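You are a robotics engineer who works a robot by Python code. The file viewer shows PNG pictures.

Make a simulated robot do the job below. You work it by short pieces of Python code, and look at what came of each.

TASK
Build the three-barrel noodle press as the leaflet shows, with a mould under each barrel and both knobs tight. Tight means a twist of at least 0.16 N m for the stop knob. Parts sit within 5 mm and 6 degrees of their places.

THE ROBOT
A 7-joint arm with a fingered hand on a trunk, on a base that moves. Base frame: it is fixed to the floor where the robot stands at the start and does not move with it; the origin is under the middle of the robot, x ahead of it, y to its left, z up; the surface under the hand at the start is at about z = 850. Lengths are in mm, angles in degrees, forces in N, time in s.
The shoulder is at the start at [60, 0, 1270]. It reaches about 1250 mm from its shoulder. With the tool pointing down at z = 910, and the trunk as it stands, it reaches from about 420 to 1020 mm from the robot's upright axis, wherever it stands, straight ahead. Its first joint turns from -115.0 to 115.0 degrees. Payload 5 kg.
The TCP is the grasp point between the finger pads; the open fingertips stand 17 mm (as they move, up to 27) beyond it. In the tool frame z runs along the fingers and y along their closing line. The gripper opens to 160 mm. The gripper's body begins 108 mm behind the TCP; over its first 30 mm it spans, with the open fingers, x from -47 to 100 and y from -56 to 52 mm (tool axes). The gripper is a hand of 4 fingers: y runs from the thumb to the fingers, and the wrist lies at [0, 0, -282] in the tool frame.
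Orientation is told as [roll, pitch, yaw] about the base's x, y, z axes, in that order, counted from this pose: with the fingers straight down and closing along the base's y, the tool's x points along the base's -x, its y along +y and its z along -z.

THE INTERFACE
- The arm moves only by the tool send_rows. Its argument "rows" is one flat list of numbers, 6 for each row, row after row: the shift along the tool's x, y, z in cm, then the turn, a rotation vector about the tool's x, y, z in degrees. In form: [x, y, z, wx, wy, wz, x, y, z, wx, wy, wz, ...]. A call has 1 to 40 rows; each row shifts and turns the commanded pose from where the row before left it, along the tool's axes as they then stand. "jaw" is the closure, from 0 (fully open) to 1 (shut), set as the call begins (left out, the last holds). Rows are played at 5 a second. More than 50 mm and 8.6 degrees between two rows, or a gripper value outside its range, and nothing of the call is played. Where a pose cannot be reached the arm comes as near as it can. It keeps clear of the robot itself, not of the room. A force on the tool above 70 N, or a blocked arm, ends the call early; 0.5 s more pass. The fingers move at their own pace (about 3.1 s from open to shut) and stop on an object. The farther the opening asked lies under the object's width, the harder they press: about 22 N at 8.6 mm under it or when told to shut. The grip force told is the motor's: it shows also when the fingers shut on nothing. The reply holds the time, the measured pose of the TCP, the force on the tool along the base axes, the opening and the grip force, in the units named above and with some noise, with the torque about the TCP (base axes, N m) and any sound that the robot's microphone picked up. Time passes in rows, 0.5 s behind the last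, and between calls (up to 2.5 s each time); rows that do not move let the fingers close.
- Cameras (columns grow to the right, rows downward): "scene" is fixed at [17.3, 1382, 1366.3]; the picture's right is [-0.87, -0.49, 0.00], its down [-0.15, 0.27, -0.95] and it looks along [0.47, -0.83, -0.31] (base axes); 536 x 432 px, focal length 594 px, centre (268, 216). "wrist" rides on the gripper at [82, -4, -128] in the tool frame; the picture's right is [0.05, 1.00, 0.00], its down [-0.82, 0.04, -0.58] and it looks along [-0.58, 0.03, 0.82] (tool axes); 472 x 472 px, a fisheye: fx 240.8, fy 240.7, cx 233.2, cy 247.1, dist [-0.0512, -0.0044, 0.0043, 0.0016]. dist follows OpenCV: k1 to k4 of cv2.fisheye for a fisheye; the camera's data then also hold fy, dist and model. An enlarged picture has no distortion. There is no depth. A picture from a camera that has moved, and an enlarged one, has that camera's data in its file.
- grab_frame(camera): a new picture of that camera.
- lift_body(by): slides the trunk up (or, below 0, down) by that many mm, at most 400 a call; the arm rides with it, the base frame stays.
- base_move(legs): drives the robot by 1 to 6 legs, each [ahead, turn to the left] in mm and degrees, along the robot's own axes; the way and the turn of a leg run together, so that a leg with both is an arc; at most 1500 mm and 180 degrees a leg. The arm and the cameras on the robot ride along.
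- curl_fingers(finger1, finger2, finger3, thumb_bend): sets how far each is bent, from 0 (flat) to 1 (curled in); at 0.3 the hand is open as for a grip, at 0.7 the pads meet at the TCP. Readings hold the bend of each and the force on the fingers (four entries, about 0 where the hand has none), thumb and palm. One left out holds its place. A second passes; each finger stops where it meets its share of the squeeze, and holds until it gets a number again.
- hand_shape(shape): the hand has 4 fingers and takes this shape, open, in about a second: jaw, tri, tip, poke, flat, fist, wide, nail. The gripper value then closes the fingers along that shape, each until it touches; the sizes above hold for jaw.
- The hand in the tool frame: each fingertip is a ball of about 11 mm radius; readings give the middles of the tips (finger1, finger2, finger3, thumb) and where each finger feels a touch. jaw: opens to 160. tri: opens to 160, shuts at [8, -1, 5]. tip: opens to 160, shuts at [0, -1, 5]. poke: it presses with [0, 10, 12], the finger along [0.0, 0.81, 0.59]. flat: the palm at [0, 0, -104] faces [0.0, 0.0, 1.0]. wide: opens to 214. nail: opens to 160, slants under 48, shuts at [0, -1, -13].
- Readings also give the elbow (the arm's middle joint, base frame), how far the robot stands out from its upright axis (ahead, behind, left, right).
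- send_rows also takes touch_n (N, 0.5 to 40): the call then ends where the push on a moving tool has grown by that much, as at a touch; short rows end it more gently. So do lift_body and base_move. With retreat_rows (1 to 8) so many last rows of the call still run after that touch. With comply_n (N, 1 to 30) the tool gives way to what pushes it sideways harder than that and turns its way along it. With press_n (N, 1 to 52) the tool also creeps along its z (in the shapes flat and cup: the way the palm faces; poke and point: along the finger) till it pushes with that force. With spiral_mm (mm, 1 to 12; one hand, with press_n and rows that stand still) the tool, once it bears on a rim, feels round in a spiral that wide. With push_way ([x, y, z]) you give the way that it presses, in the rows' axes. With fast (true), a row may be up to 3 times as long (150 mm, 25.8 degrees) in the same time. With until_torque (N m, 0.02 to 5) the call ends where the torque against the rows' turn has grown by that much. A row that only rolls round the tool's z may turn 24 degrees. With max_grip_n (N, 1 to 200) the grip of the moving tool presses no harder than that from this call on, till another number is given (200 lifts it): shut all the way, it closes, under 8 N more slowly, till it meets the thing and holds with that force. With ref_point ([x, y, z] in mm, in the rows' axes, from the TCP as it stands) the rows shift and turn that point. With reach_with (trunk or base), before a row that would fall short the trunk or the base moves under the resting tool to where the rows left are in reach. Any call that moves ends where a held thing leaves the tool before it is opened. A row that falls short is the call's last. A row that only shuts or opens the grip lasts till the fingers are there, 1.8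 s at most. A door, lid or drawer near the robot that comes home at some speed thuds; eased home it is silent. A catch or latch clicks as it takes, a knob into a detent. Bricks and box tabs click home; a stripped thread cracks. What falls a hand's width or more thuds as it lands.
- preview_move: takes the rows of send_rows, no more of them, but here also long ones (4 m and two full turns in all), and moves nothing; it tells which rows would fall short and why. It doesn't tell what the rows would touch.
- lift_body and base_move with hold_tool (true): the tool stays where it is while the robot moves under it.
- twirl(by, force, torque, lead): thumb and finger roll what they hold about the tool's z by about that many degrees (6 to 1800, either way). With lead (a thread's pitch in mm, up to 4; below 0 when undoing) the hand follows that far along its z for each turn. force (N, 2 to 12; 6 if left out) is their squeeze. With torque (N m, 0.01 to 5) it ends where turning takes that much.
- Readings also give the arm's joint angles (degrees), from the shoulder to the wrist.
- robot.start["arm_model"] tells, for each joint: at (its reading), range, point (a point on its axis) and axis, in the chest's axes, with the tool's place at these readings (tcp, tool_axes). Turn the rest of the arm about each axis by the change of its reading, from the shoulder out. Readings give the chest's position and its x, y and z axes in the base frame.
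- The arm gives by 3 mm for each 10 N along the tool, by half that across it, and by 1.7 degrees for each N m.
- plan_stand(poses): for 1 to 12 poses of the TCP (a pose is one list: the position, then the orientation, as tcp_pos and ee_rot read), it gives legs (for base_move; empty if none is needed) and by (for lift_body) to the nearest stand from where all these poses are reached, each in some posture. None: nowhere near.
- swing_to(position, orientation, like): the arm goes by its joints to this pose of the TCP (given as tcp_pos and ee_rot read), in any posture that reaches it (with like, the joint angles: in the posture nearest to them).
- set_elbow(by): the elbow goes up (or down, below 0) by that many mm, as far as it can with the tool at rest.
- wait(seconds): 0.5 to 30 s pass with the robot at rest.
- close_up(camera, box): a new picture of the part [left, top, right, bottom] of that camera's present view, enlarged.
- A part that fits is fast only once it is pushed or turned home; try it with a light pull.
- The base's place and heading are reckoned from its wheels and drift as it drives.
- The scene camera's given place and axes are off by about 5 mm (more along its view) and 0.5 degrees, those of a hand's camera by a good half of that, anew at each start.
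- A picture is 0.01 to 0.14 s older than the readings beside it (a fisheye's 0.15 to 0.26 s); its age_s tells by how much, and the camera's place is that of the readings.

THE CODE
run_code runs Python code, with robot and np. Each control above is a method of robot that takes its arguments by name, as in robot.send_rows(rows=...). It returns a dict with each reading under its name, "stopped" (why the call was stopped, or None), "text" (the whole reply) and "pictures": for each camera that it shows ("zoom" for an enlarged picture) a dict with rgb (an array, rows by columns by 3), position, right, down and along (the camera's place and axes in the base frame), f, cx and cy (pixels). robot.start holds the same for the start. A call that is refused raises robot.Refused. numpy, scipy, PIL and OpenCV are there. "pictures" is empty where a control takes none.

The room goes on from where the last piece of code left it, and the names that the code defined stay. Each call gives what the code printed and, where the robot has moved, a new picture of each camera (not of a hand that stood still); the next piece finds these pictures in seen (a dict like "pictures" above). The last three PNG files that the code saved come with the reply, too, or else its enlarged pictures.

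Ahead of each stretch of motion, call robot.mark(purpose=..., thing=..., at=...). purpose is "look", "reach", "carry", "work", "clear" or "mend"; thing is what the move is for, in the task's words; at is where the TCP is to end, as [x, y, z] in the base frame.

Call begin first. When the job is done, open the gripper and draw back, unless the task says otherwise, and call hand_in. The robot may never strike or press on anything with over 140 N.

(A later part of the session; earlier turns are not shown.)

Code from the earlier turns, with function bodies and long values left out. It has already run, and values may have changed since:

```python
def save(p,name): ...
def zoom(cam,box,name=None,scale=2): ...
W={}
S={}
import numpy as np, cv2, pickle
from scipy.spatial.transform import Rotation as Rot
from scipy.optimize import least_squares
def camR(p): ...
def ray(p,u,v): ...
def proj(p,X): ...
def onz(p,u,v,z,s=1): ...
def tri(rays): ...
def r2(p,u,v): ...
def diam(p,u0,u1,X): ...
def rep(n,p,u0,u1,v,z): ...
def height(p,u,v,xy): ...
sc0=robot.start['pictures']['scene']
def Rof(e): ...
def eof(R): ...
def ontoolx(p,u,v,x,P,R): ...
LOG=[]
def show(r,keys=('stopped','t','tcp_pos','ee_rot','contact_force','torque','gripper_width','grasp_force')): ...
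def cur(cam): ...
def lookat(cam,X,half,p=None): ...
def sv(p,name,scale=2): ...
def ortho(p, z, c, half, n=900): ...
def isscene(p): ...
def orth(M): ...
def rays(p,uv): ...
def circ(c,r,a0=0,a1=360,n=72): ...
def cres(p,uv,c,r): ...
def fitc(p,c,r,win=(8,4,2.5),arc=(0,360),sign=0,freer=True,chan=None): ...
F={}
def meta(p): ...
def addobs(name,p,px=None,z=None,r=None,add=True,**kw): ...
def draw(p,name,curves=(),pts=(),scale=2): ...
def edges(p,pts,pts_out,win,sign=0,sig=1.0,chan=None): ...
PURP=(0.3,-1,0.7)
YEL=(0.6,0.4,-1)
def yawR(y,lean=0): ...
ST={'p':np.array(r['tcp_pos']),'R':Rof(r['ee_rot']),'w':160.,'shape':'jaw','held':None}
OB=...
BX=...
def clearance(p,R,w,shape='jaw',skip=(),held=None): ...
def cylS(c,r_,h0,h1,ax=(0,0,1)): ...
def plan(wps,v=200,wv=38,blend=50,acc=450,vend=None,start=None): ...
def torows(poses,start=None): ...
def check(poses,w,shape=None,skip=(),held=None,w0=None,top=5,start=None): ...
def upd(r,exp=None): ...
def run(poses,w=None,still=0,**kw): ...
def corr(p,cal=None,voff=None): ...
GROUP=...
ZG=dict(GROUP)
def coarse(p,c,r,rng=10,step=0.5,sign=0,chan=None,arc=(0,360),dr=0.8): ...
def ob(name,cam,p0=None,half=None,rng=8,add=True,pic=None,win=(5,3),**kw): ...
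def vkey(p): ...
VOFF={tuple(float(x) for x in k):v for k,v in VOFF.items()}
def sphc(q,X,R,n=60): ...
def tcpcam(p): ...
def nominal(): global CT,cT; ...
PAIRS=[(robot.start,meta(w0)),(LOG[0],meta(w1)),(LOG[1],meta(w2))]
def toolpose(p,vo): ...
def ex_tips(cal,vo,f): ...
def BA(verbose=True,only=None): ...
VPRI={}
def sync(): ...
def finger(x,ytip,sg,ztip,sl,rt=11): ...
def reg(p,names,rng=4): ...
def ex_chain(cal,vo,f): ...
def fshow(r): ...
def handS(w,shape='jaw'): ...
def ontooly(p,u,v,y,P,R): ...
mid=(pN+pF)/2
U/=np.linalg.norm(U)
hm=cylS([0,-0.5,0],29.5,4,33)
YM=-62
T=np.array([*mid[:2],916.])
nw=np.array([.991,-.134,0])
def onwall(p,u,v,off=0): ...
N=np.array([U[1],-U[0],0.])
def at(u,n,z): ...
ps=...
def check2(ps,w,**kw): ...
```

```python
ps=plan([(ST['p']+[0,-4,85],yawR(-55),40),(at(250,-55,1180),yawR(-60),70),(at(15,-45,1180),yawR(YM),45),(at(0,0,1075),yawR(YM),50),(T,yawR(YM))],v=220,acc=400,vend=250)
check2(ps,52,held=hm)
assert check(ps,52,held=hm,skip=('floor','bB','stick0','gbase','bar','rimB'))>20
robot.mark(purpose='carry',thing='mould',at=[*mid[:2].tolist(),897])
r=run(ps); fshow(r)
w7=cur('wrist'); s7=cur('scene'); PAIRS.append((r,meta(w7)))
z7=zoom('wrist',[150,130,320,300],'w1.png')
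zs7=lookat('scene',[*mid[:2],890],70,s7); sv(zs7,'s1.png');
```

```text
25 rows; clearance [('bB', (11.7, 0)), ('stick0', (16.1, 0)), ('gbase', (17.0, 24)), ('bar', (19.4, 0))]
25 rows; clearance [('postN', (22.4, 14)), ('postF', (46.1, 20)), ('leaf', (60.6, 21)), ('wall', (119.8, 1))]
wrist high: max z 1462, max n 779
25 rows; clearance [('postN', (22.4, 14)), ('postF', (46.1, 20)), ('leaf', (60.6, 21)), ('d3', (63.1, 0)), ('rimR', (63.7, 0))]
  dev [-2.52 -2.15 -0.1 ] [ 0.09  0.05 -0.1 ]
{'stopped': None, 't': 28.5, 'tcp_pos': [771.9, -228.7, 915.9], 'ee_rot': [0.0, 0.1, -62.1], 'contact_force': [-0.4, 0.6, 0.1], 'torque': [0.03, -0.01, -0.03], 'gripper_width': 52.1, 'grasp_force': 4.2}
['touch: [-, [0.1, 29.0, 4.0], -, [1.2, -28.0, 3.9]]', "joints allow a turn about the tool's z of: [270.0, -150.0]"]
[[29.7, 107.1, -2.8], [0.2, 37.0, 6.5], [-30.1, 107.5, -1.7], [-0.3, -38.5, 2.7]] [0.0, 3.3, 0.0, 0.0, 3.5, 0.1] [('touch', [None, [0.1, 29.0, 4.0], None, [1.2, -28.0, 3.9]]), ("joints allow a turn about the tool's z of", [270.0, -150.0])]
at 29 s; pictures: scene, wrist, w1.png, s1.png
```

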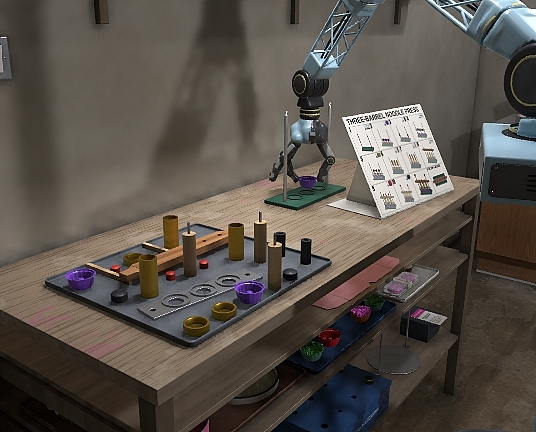

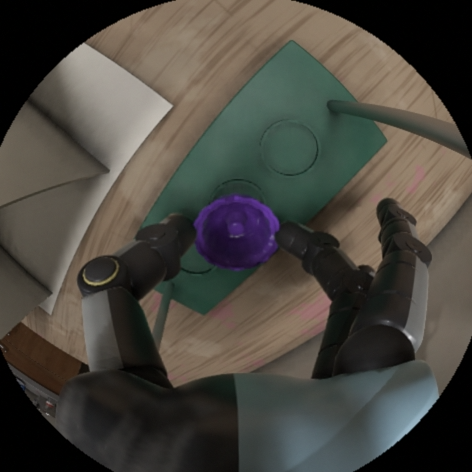

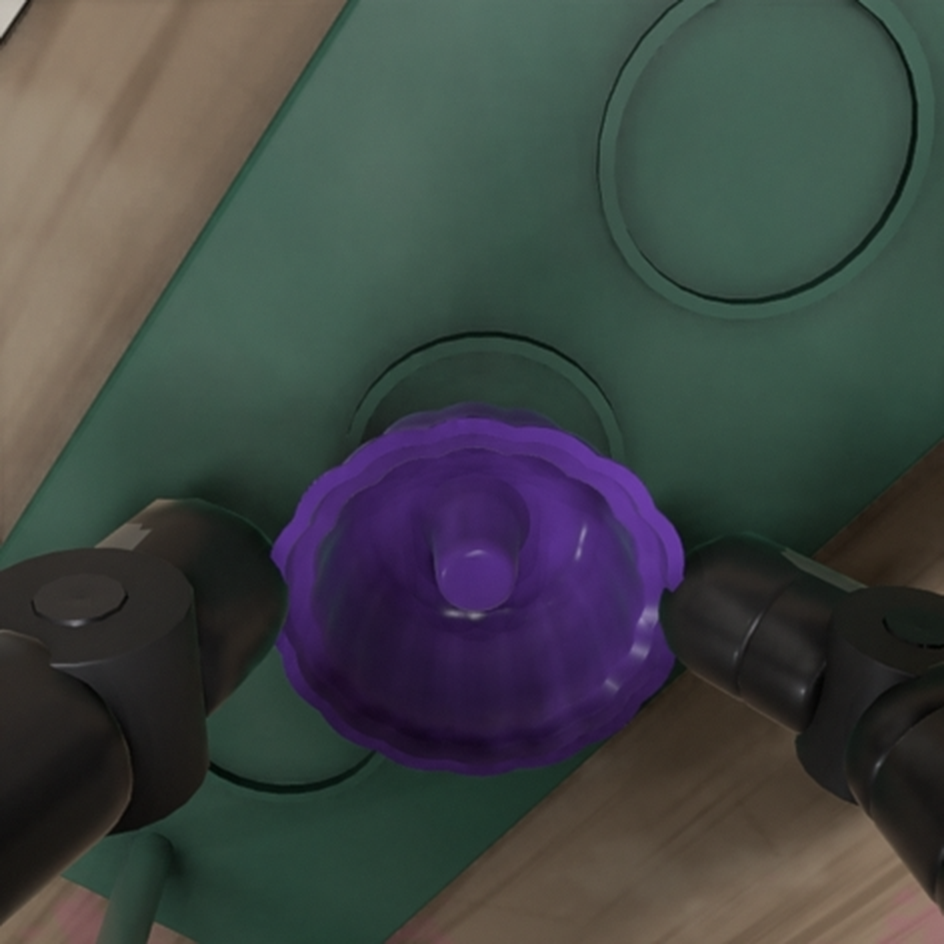

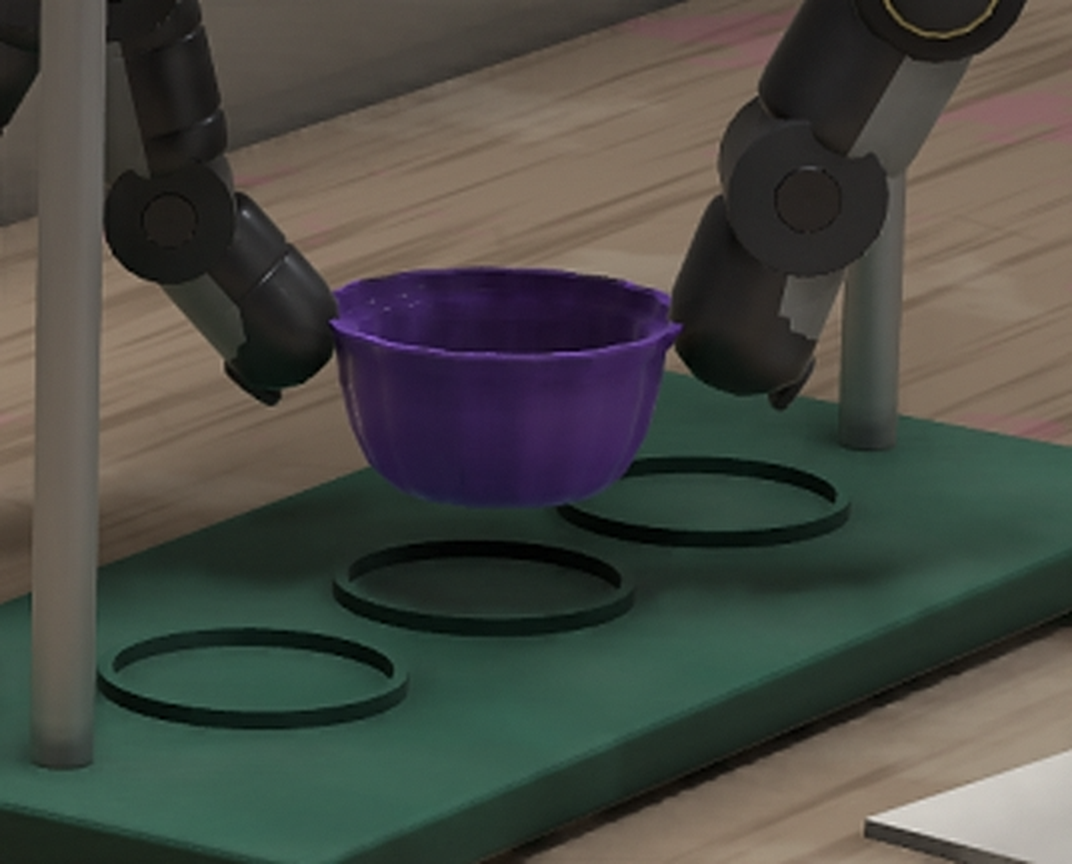

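```python
XG={}   # features that share a centre
def az(p,c): d=corr(p)['position'][:2]-np.array(c[:2]); return np.degrees(np.arctan2(d[1],d[0]))
def ringedges(p,c,ro,ri,near=65,far=65,win=(6,3),shift=0):
    q=corr(p); a0=az(p,c); c=np.array(c,float)
    for w in win:
        E=[]
        if near: E.append((0,edges(q,circ(c,ro,a0-near,a0+near,40),circ(c,ro+1,a0-near,a0+near,40),w,-1)[0]))
        if far: E.append((1,edges(q,circ(c,ri,a0+180-far,a0+180+far,40),circ(c,ri+1,a0+180-far,a0+180+far,40),w,1)[0]))
        f=lambda x:np.concatenate([cres(q,uv,[x[0],x[1],c[2]],(ro,ri)[k]) for k,uv in E])
        s=least_squares(f,c[:2],loss='cauchy',f_scale=.7); c[:2]=s.x
    return c,E,np.median(np.abs(f(s.x)))
zr0=lookat('wrist',at(65,0,867),40,w7); zr1=lookat('wrist',at(0,0,867),40,w7)
q7=corr(z7)
print('manual',[onz(q7,u,v,867.5,2) for u,v in [(600,165),(933,110),(483,336),(352,440),(623,455)]])
c0=onz(q7,766,140,867.5,2)
for ro,ri in[(24.3,22.3),(24.5,22.5),(24.5,22)]:
    c,E,e=ringedges(zr0,c0,ro,ri,win=(10,4,2)); print(ro,ri,c,e)
for u_ in(65,0,-65):
    c,E,e=ringedges(S['base'],at(u_,0,867.5),24.5,22.3,win=(5,3,2),near=75,far=75); print('scene',c,e,at(u_,0,0))
c,rr,_,sd=fitc(z7,onz(q7,478,597,912,2),29.3,win=(8,6,5),sign=-1,chan=PURP); Pt,Rt=toolpose(w7,VOFF); print('mould',c,rr,Rt.T@(c-Pt),Pt)
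cr,E,e=ringedges(zr0,c0,24.5,22.3,win=(10,4,2))
draw(zr0,'w1.png',[circ(cr,24.5),circ(cr,22.3)],[uv for k,uv in E])
c1,E1,e=ringedges(zr1,cr-65*U,24.5,22.3,win=(6,3,2),far=0,near=55); print('ring1',c1,e,cr-65*U)
draw(zr1,'w2.png',[circ(c1,24.5),circ(c1,22.3)],[uv for k,uv in E1])
print('scene mould',height(corr(zs7),506,310,c),onz(corr(zs7),506,310,c[2],2), height(corr(zs7),500,505,c[:2]+np.array([-.43,.9])*15))
```

```text
manual [array([ 762.91, -174.63,  867.5 ]), array([ 799.65, -144.39,  867.5 ]), array([ 761.39, -205.17,  867.5 ]), array([ 751.64, -231.66,  867.5 ]), array([ 792.52, -210.68,  867.5 ])]
24.3 22.3 [ 782.58 -160.84  867.5 ] 0.4434357643796681
24.5 22.5 [ 782.61 -160.57  867.5 ] 0.49041972354191377
24.5 22 [ 783.1  -160.96  867.5 ] 0.3965916004366849
scene [ 782.52 -160.45  867.5 ] 0.09698514613547267 [ 782.8 -162.1    0. ]
scene [ 773.81 -225.96  867.5 ] 0.13314283848034836 [ 774.42 -226.55    0.  ]
scene [ 765.03 -291.49  867.5 ] 0.10423078783146225 [ 766.04 -291.01    0.  ]
mould [ 772.75 -226.65  912.  ] 29.36039945301764 [-0.19 -0.68  3.83] [ 773.27 -226.16  915.83]
ring1 [ 774.36 -226.23  867.5 ] 0.2671282351235983 [ 773.87 -225.76  867.5 ]
scene mould [ 771.8  -227.09  911.93] [ 771.69 -226.85  912.  ] [ 765.51 -213.52  883.71]
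at 29 s; pictures: w1.png, w2.png
```

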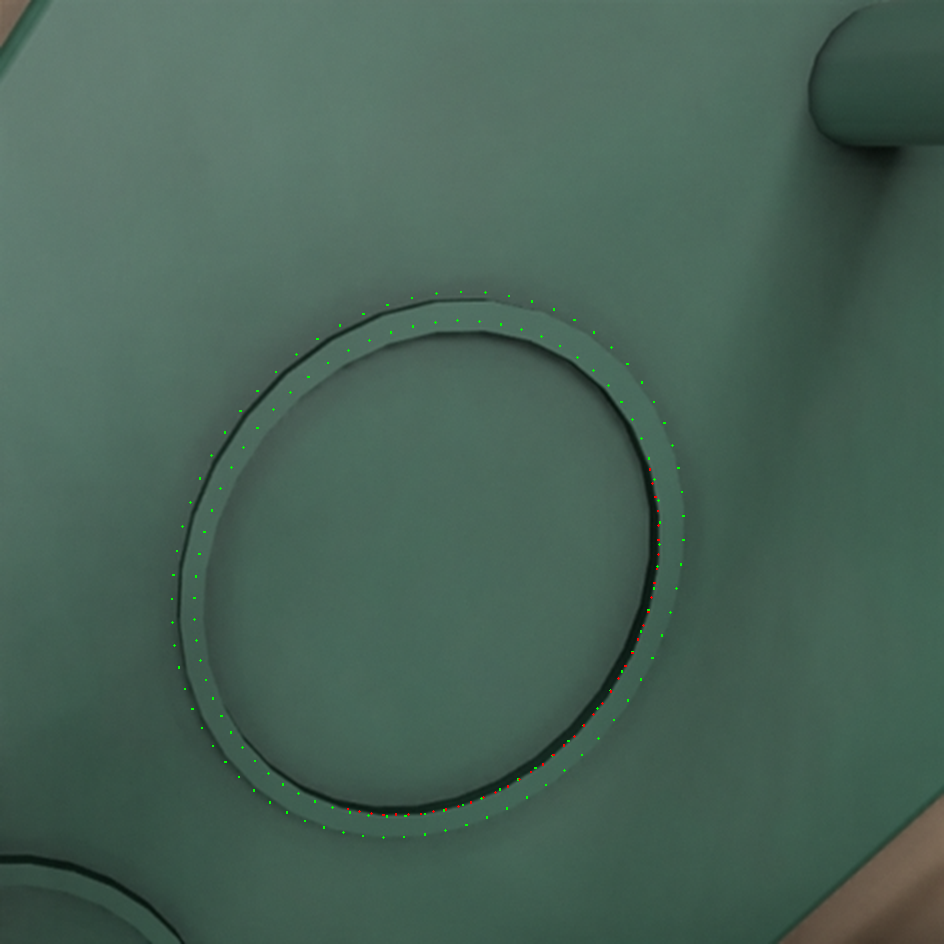

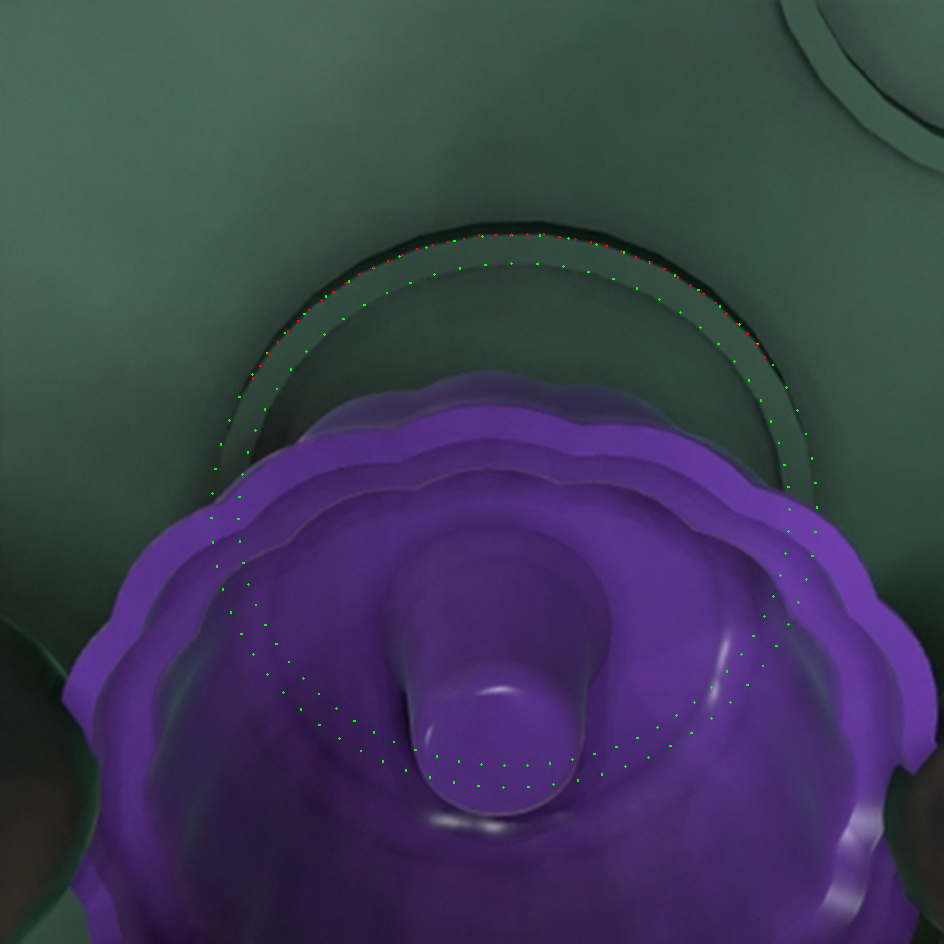

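```python
def upd(r,exp=None):
    LOG.append(r); pm=np.array(r['tcp_pos']); Rm=Rof(r['ee_rot'])
    ST['pm']=pm; ST['Rm']=Rm; ST['w']=r['gripper_width']; ST['shape']=r['shape']
    dv=None
    if exp is None or r['stopped']: ST['p'],ST['R']=pm,Rm
    else:
        d=pm-exp[0]; dr=Rot.from_matrix(Rm@exp[1].T).as_rotvec(); dv=(d,np.degrees(dr))
        L=np.linalg.norm(np.array(exp[0])-ST['p']); g=1 if np.linalg.norm(d)>4 else (0.6 if L>100 else 0.25 if L>5 else 0)
        ST['p']=np.array(exp[0])+g*d; ST['R']=Rot.from_rotvec(dr*(g if g==1 else g*.7)).as_matrix()@exp[1]
    print('t',r['t'],'tcp',r['tcp_pos'],r['ee_rot'],'F',r.get('mean force',r['contact_force']),'T',r['torque'],'w',r['gripper_width'],'grip',r['grasp_force'],r['finger forces'],'STOP: '+str(r['stopped']) if r['stopped'] else '')
    if dv: print('   dev',*dv)
    extra=[l for l in r['text'].split('\n') if l.split(':')[0] not in robot.start.keys() and not l.startswith(('joints allow','mean force'))]
    if extra: print('   ',extra)
    return r
def down(dxy,fast,slow,step=1.0,n1=None):
    """poses: shift by dxy while going down 'fast' mm, then 'slow' mm in small steps"""
    p=ST['p'].copy(); R=ST['R']; out=[]; n1=n1 or max(2,int(np.ceil(fast/5)))
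    for k in range(1,n1+1):
        t=k/n1; out.append((p+np.array([dxy[0],dxy[1],0])*min(1,t*1.6)+[0,0,-fast*t],R))
    for k in range(1,int(round(slow/step))+1): out.append((out[n1-1][0]+[0,0,-k*step],R))
    return out
ST['p']=np.array([772.8,-227,915.9]); ST['R']=yawR(-62.1)
r=run(down([1.6,0.7],16,6),touch_n=2)
sv(lookat('scene',[*mid[:2],880],70),'s1.png'); z8=zoom('wrist',[150,130,320,300],'w1.png')
```

```text
t 31.3 tcp [774.2, -227.0, 894.9] [0.0, 0.0, -62.1] F [-0.6, 0.3, 0.2] T [-0.01, -0.01, -0.04] w 52.1 grip 4.2 [0.1, 3.4, 0.1, 0.0, 3.3, 0.0] STOP: stopped in row 10: the force on the tool changed by as much as was asked; the commanded pose now lies on the row's line, as far along as the tool got
    ['touch: [-, [-0.1, 28.0, 4.2], -, [0.1, -27.9, 2.9]]', "stopped in row 10: the force on the tool changed by as much as was asked; the commanded pose now lies on the row's line, as far along as the tool got"]
at 31 s; pictures: scene, wrist, s1.png, w1.png
```

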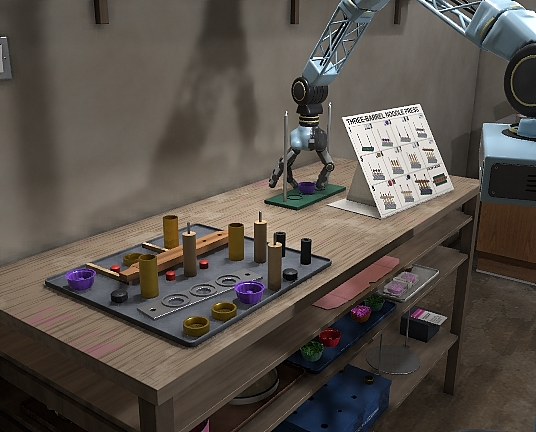

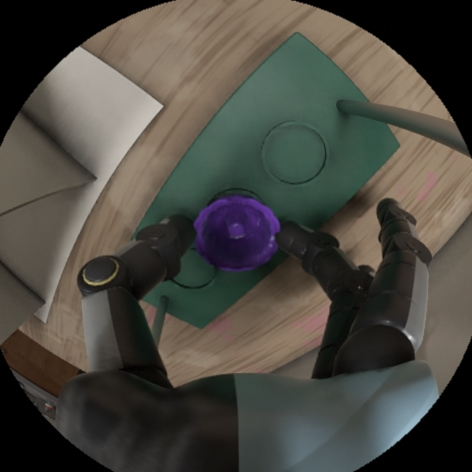

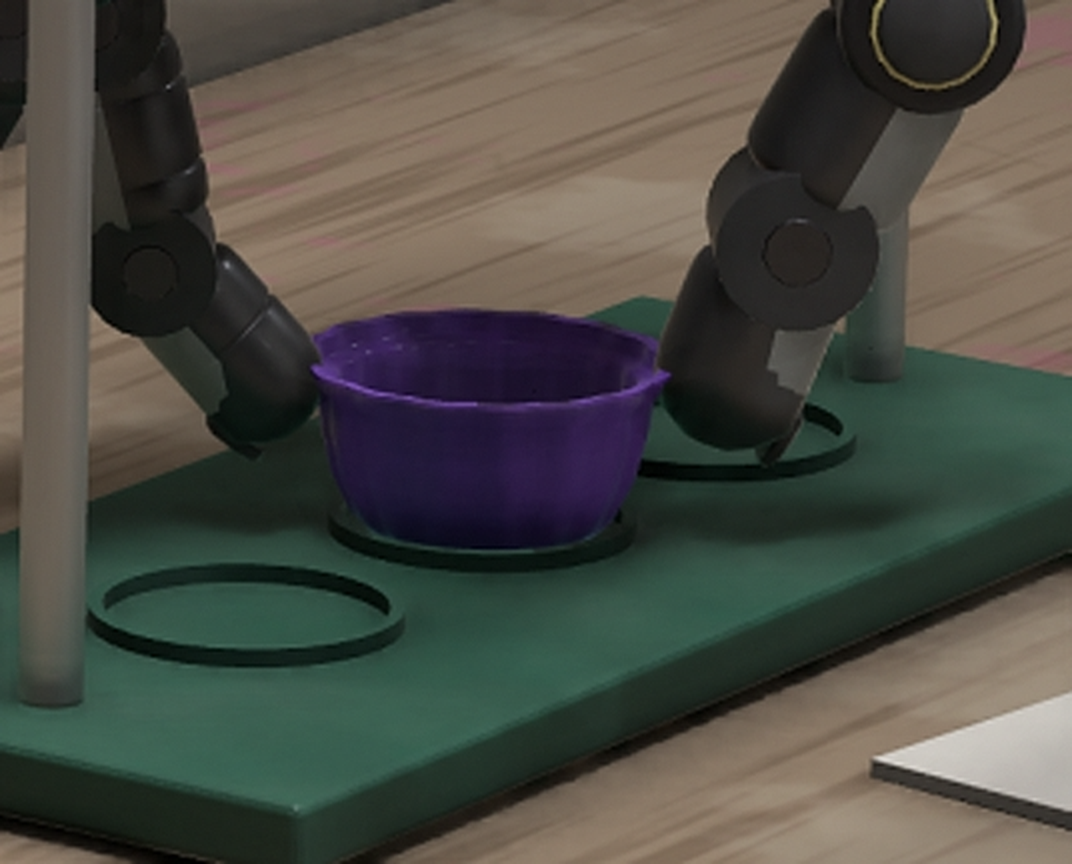

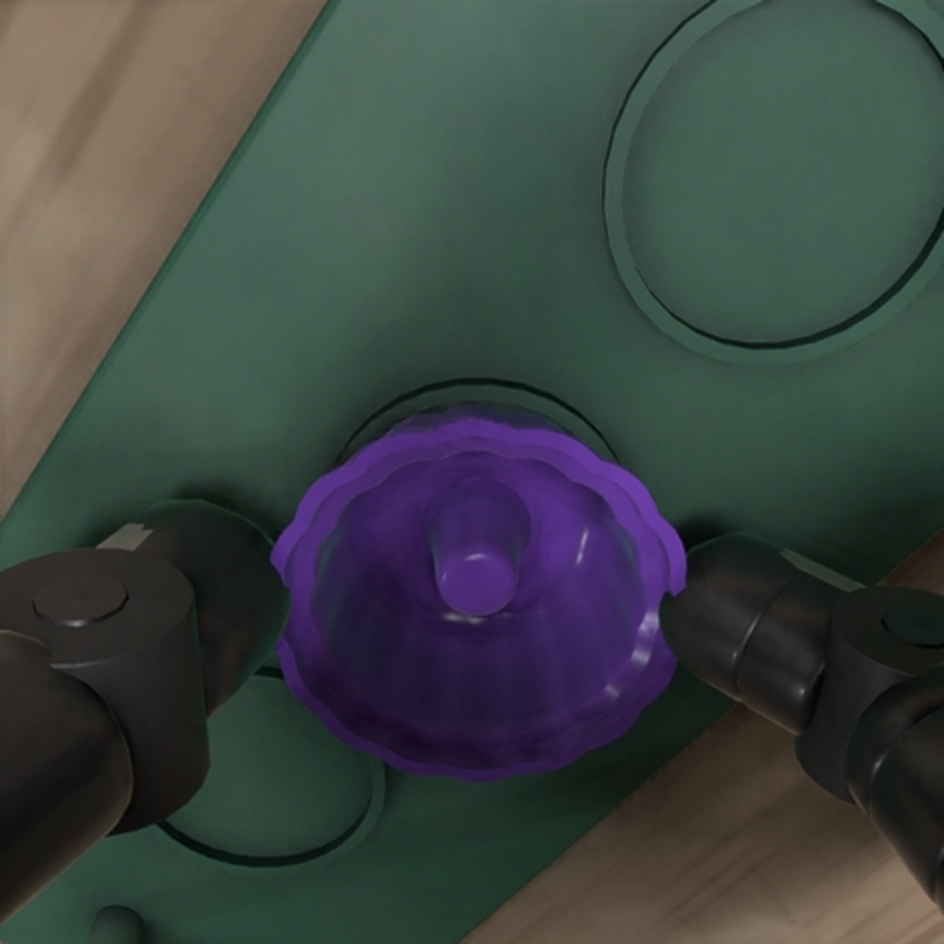

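```python
mid=np.array([774.0,-226.2,864.0])
OB['postN']=(*at(118,0,0)[:2],5,850,1131); OB['postF']=(*at(-118,0,0)[:2],5,850,1131)
OB['m1']=(*mid[:2],29.5,864,892.5)
def tcpfor(c,R,g=(0,-0.7,4.0)): return np.array(c,float)-R@np.array(g)
def scan(c,w,shape,yaws,leans,skip=(),zs=(0,40,80,120,160,200,240),g=(0,-0.7,4.0)):
    for ln in leans:
        row=[]
        for yw in yaws:
            R=yawR(yw,ln); best=(1e9,'')
            for dz in zs:
                cl=clearance(tcpfor(c,R,g)+[0,0,dz],R,w,shape,skip=tuple(skip)+('floor','gbase')); k=min(cl,key=cl.get); best=min(best,(cl[k],k))
            row.append('%d:%.0f%s'%(yw,best[0],best[1]))
        print('lean',ln,' '.join(row))
print('far'); scan(at(-66,0,892.5),72,'tip',range(-135,-50,10),(10,15,20))
print('near'); scan(at(66,0,892.5),72,'tip',range(35,100,10),(10,15,20)); scan(at(66,0,892.5),72,'tip',list(range(-155,-120,10))+list(range(-75,-30,5)),(-15,-20,-25))
print('pick F'); scan([*OB['mF'][:2],883.5],72,'tip',range(-180,120,15),(15,-20),skip=('mF',),zs=(0,30,60))
print('pick L'); scan([*OB['mL'][:2],883.5],72,'tip',range(-180,120,15),(15,-20),skip=('mL',),zs=(0,30,60))
```

```text
far
lean 10 -135:8postF -125:13postF -115:16postF -105:18postF -95:18postF -85:17postF -75:15postF -65:10postF -55:6postF
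lean 15 -135:11m1 -125:19m1 -115:27m1 -105:29postF -95:29postF -85:28postF -75:25m1 -65:16m1 -55:8m1
lean 20 -135:10m1 -125:18m1 -115:26m1 -105:21postN -95:19postN -85:23postN -75:24m1 -65:16m1 -55:8m1
near
lean 10 35:3postN 45:8postN 55:13postN 65:10leaf 75:8leaf 85:15leaf 95:9leaf
lean 15 35:3m1 45:11m1 55:19m1 65:8leaf 75:9leaf 85:16leaf 95:7leaf
lean 20 35:2m1 45:10m1 55:16leaf 65:6leaf 75:10leaf 85:17leaf 95:6leaf
lean -15 -155:-4m1 -145:4m1 -135:6postN -125:-2postN -75:0postN -70:4postN -65:8postN -60:11m1 -55:7m1 -50:3m1 -45:-1m1 -40:-5m1 -35:-9m1
lean -20 -155:-5m1 -145:3m1 -135:5postN -125:-2postN -75:0postN -70:4postN -65:8postN -60:10m1 -55:6m1 -50:2m1 -45:-1m1 -40:-5m1 -35:-9m1
lean -25 -155:-15leaf -145:-2leaf -135:7postN -125:2postN -75:5postN -70:8postN -65:10postN -60:10m1 -55:6m1 -50:2m1 -45:-2m1 -40:-5m1 -35:-9m1
pick F
lean 15 -180:-8pAp -165:5d1 -150:12rimF -135:11plate -120:8plate -105:8plate -90:8plate -75:11plate -60:12rimF -45:12rimF -30:6d2 -15:-9pA 0:-23pA 15:-12pA 30:5pA 45:5pAp 60:5pAp 75:5pAp 90:5pAp 105:0pAp
lean -20 -180:-25pA -165:-14pA -150:-5pA -135:-10pAp -120:0pAp -105:-2pAp -90:-2pAp -75:1pAp -60:4pAp -45:-11pA -30:-23pA -15:-13pA 0:0d1 15:3d2 30:11rimF 45:11plate 60:9plate 75:8plate 90:9plate 105:12plate
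pick L
lean 15 -180:9stick1 -165:10stick1 -150:12rimL -135:12rimL -120:15rimL -105:19rimB -90:19rimB -75:14rimL -60:11rimL -45:10bar -30:11stick1 -15:9stick1 0:9stick1 15:10stick1 30:11rimL 45:11rimL 60:3k2 75:4k2 90:-3bL 105:-3bar
lean -20 -180:5d3 -165:2d3 -150:12rimL -135:12rimL -120:15rimL -105:19rimB -90:19rimB -75:14rimL -60:10bar -45:10bar -30:11stick1 -15:9stick1 0:9stick1 15:10stick1 30:11rimL 45:11rimL 60:15rimL 75:16rimL 90:-2bL 105:1k2
at 31 s; pictures: none, as the robot has not moved
```

```python
def release(thing,w,up=30,still=2,**kw):
    q=ST['p']+[0,0,up]; robot.mark(purpose='clear',thing=thing,at=q.tolist())
    ps=[(ST['p'],ST['R'])]*still+plan([(q,ST['R'])],v=90,acc=200)
    return run(ps,w=w,**kw)
def go(ps,w=None,held=None,skip=(),need=8,**kw):
    ww=ST['w'] if w is None else w
    m=check(ps,ww,held=held,skip=tuple(skip)+('floor',),top=5)
    Wr=np.array([p+R@[0,0,-282] for p,R in ps]); hi=Wr[:,2]>1385
    if hi.any(): print('wrist high: max z %.0f, max n %.0f'%(Wr[:,2].max(),(Wr[hi]@nw).max()))
    assert m>=need,'too close'
    assert len(ps)<=40
    t=robot.preview_move(rows=torows(ps))['text'].split('\n')[0]
    assert t.startswith('every row'),t
    return run(ps,w=w,**kw)
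ST['R']=yawR(-62.1)
r=release('mould',74)
RF=yawR(-60,15); GF=tcpfor([554.4,486,883.5],RF)
ps=plan([(at(0,0,1075),yawR(-62),50),(at(15,-45,1180),yawR(-62),45),(at(260,-70,1180),yawR(-62,5),90),(GF+[5,-25,175],RF,80),(GF+[0,0,32],RF)],v=230,acc=400,vend=250)
robot.mark(purpose='reach',thing='mould',at=GF.tolist())
r=go(ps,74,skip=('m1',),need=15)
def fitm(c0,p=None,rng=6):
    p=p or cur('wrist'); z=lookat('wrist',c0,45,p); c=coarse(z,c0,29.3,rng,sign=-1,chan=PURP); c,rr,uv,sd=fitc(z,c,29.3,win=(9,6,5),sign=-1,chan=PURP)
    draw(z,'w1.png',[circ(c,rr)]); Pt,Rt=toolpose(p,VOFF); print('mould',c,'d %.1f'%(2*rr),'tool by camera',Pt,'chain',ST['p']); return c,Pt
c,Pt=fitm([554.4,486,883.5])
sv(lookat('scene',[*mid[:2],880],70),'s1.png');
```

```text
t 33.9 tcp [774.4, -226.1, 925.6] [0.1, 0.0, -62.1] F [0.3, 0.2, 0.9] T [0.0, -0.03, 0.0] w 72.6 grip 0.0 [0.0, 0.0, 0.0, 0.0, 0.0, 0.1] 
   dev [0.2 0.9 0.7] [ 0.05 -0.09  0.  ]
28 rows; clearance [('pA', (24.9, 25)), ('mF', (24.9, 27)), ('pAp', (31.5, 24)), ('postN', (33.0, 8)), ('plate', (43.2, 27))]
wrist high: max z 1462, max n 774
t 39.8 tcp [555.2, 488.9, 918.4] [-0.2, -14.9, -60.0] F [-0.2, 0.1, 0.2] T [0.0, -0.02, -0.05] w 72.7 grip 0.1 [0.0, 0.0, 0.0, 0.1, 0.0, 0.0] 
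   dev [ 0.71  1.65 -0.96] [-0.01  0.22 -0.05]
mould [552.59 489.59 883.5 ] d 57.0 tool by camera [555.54 488.44 919.87] chain [554.92 488.24 918.79]
at 40 s; pictures: scene, wrist, w1.png, s1.png
```

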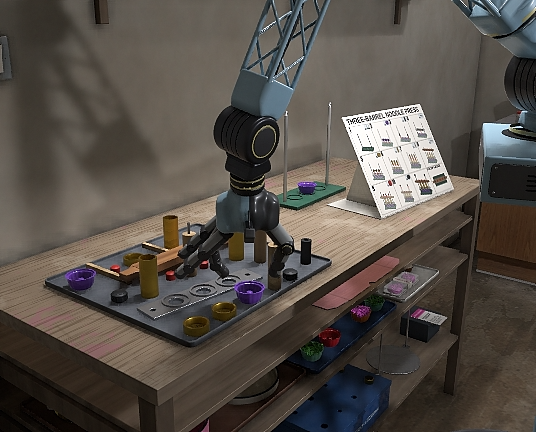

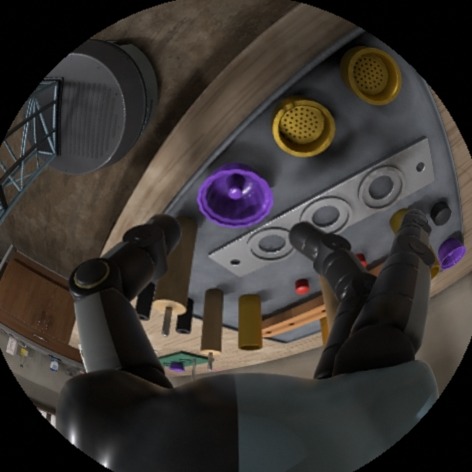

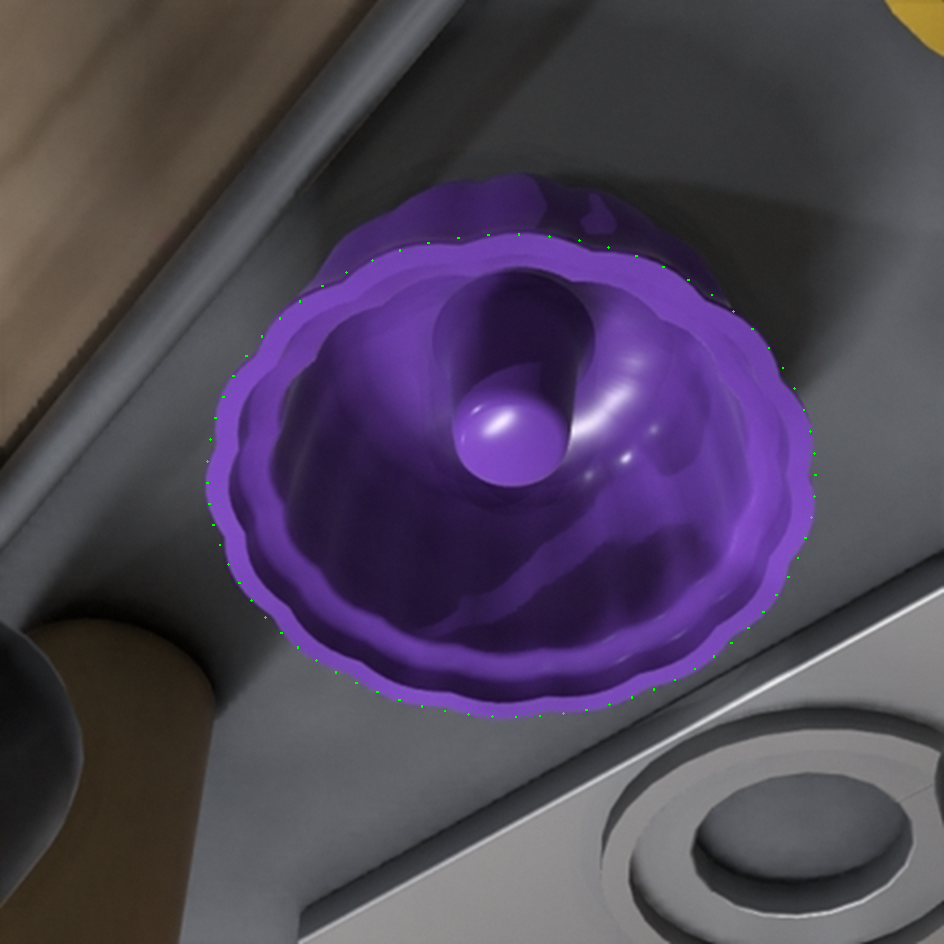

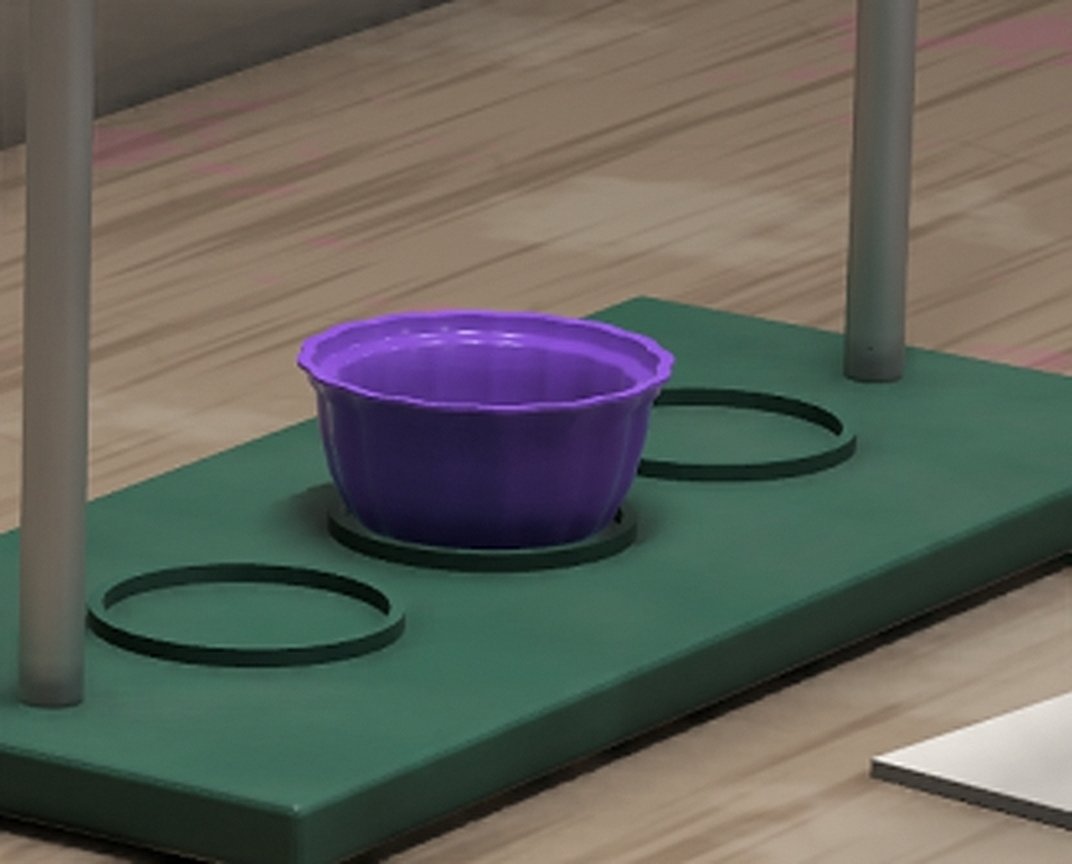

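```python
w9=cur('wrist'); print(w9['age_s'],w9['position']); PAIRS.append((r,meta(w9)))
reg(w9,['plH0','plH4'],rng=6)
F['d1']=np.array([564,560,873,22.8]); F['d2']=np.array([574.6,630,873,22.8])
for n,pp,px in [('d1',W['t1d'],(503,555)),('d2',W['t1d'],(625,622)),('d1',S['front'],(575,409)),('d2',S['front'],(305,553))]:
    addobs(n,pp,px,win=(3,2))
for n in['d1','d2']: zz,*_=ob(n,'wrist',w9,sign=-1,chan=YEL,rng=6,arc=(az(w9,F[n])+70,az(w9,F[n])+290))
GROUP.update({'d1':'d','d2':'d','d3':'d'}); ZG.update({'d1':'d','d2':'d','d3':'d'})
BA(only=['d1','d2','plH0','plH4']); print(VOFF[vkey(w9)])
c,Pt=fitm([554.4,486,883.5],w9)
```

```text
0.221 [ 495.9  584.  1022.2]
plH0     [611.67 398.54 860.74] d=11.58 n=72 sd=0.24 off [-3.4   5.45]
plH4     [678.13 618.58 860.74] d=11.64 n=48 sd=0.54 off [-4.57 -0.71]
d1       [563.51 560.71 873.  ] d=45.65 n=72 sd=0.08
d2       [574.34 631.44 873.  ] d=45.60 n=61 sd=0.08
d1       [561.63 565.55 873.  ] d=45.66 n=71 sd=0.11
d2       [572.47 636.4  873.  ] d=45.64 n=71 sd=0.17
d1       [560.47 562.99 873.  ] d=43.99 n=72 sd=0.20 off [-3.53  2.99]
d2       [570.98 631.22 873.  ] d=44.05 n=72 sd=0.13 off [-3.62  1.22]
wrist [-2.2  -2.11 -4.29 -0.06 -0.15  0.19] +- [0.72 0.46 0.82 0.07 0.09 0.1 ]
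scene [ 0.17 -2.1   3.43 -0.06  0.25 -0.3 ] +- [2.9  1.47 2.88 0.06 0.11 0.06]
odo [ 1.92 -1.95 -0.04]
d1 [564.01 561.76 870.09  22.88]
d2 [574.94 632.63 870.09  22.88]
plH0 [615.39 393.   859.94   5.9 ]
plH4 [683.24 618.8  859.94   5.9 ]
worst [(0.61, 'plH4', '(551.6, 63.4, 1282.7)'), (0.52, 'pB', 'S'), (0.42, 'plH4', 'S'), (0.42, 'pC', 'S'), (0.4, 'plH4', '(495.9, 584.0, 1022.2)')]
[ 0.12  0.03  3.16 -0.07 -0.   -0.03]
mould [554.67 487.06 883.5 ] d 58.5 tool by camera [555.6  488.31 923.15] chain [554.92 488.24 918.79]
at 40 s; pictures: w1.png
```

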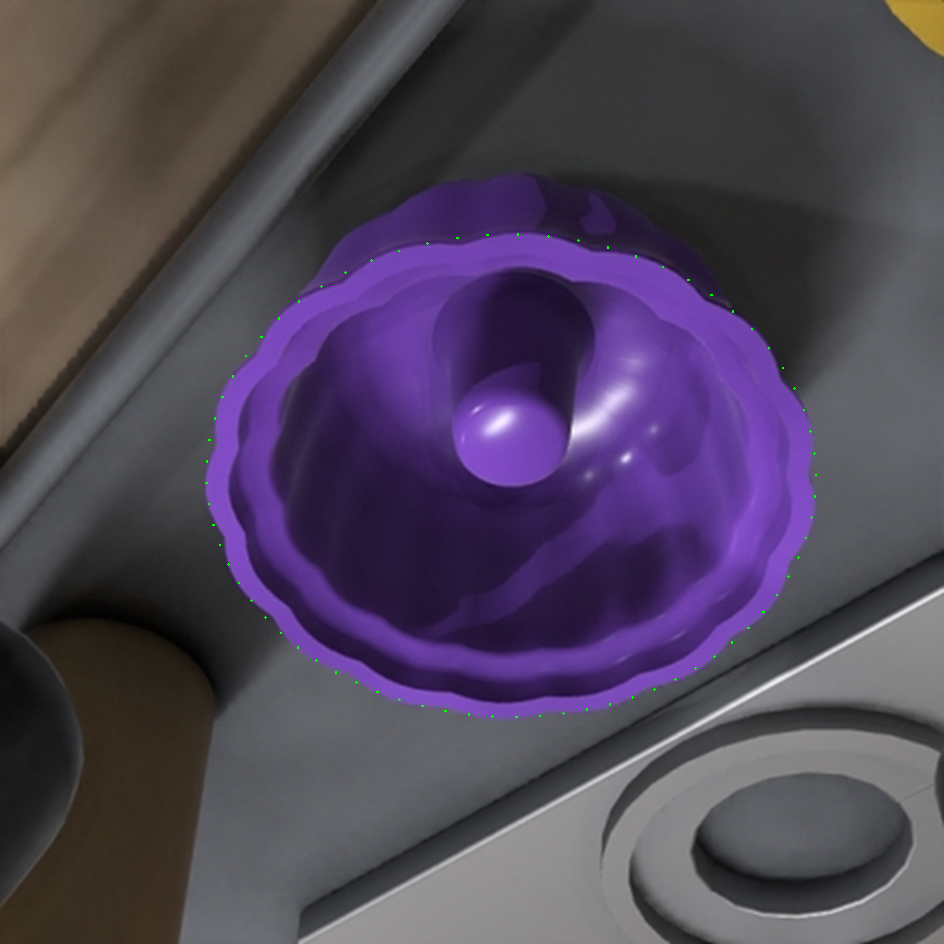

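```python
s9=cur('scene'); print(s9['age_s'])
zs9=lookat('scene',ST['p']+[0,0,5],60,s9)
tips=np.array([[0,46.3,6],[0,-48.8,4]])@ST['R'].T+ST['p']
draw(zs9,'s1.png',[sphc(corr(zs9),tips[0],11),sphc(corr(zs9),tips[1],12),circ([554.6,487,883.5],29.3)])
```

```text
0.112
at 40 s; pictures: s1.png
```

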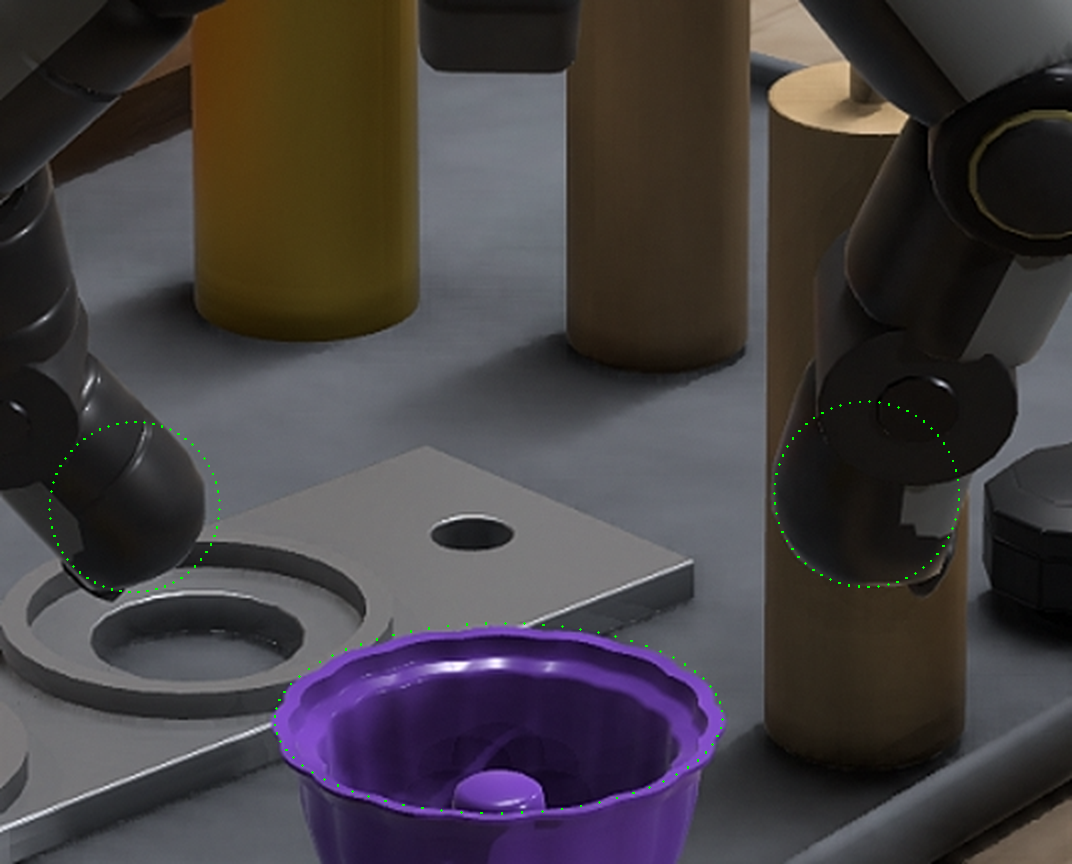

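```python
VPRI[vkey(w9)]=(np.array([0,0,3.,0,0,0]),np.array([.9,.9,3,.08,.08,.08]))
ST['p']=np.array([555.3,488.3,919.3])
def grasp(G,R,w,grip,v=80,still=3,thing=None):
    r=run(plan([(G,R)],v=v,acc=250))
    r=run([],w=w,still=still,max_grip_n=grip); return r
GF=tcpfor([554.7,487.0,883.3],ST['R'])
r=grasp(GF,ST['R'],50,5)
z=zoom('wrist',[150,130,320,300],'w1.png'); sv(lookat('scene',GF,60),'s1.png');
```

```text
t 40.9 tcp [553.5, 488.6, 887.7] [-0.2, -14.9, -60.0] F [-0.4, -0.1, -0.1] T [-0.02, -0.02, 0.01] w 72.7 grip 0.0 [0.1, 0.1, 0.1, 0.0, 0.0, 0.0] 
   dev [-1.3   0.35  0.54] [-0.01  0.13 -0.03]
t 42.8 tcp [553.6, 488.7, 888.2] [-0.1, -14.8, -60.0] F [0.11, 0.14, -0.11] T [0.01, 0.02, -0.03] w 52.6 grip 4.8 [0.0, 5.0, 0.1, 0.1, 4.9, 0.0] 
   dev [-0.87  0.36  0.9 ] [0.13 0.07 0.  ]
    ['touch: [-, [-1.0, 26.9, 5.0], -, [1.0, -28.9, 4.9]]']
at 43 s; pictures: scene, wrist, w1.png, s1.png
```

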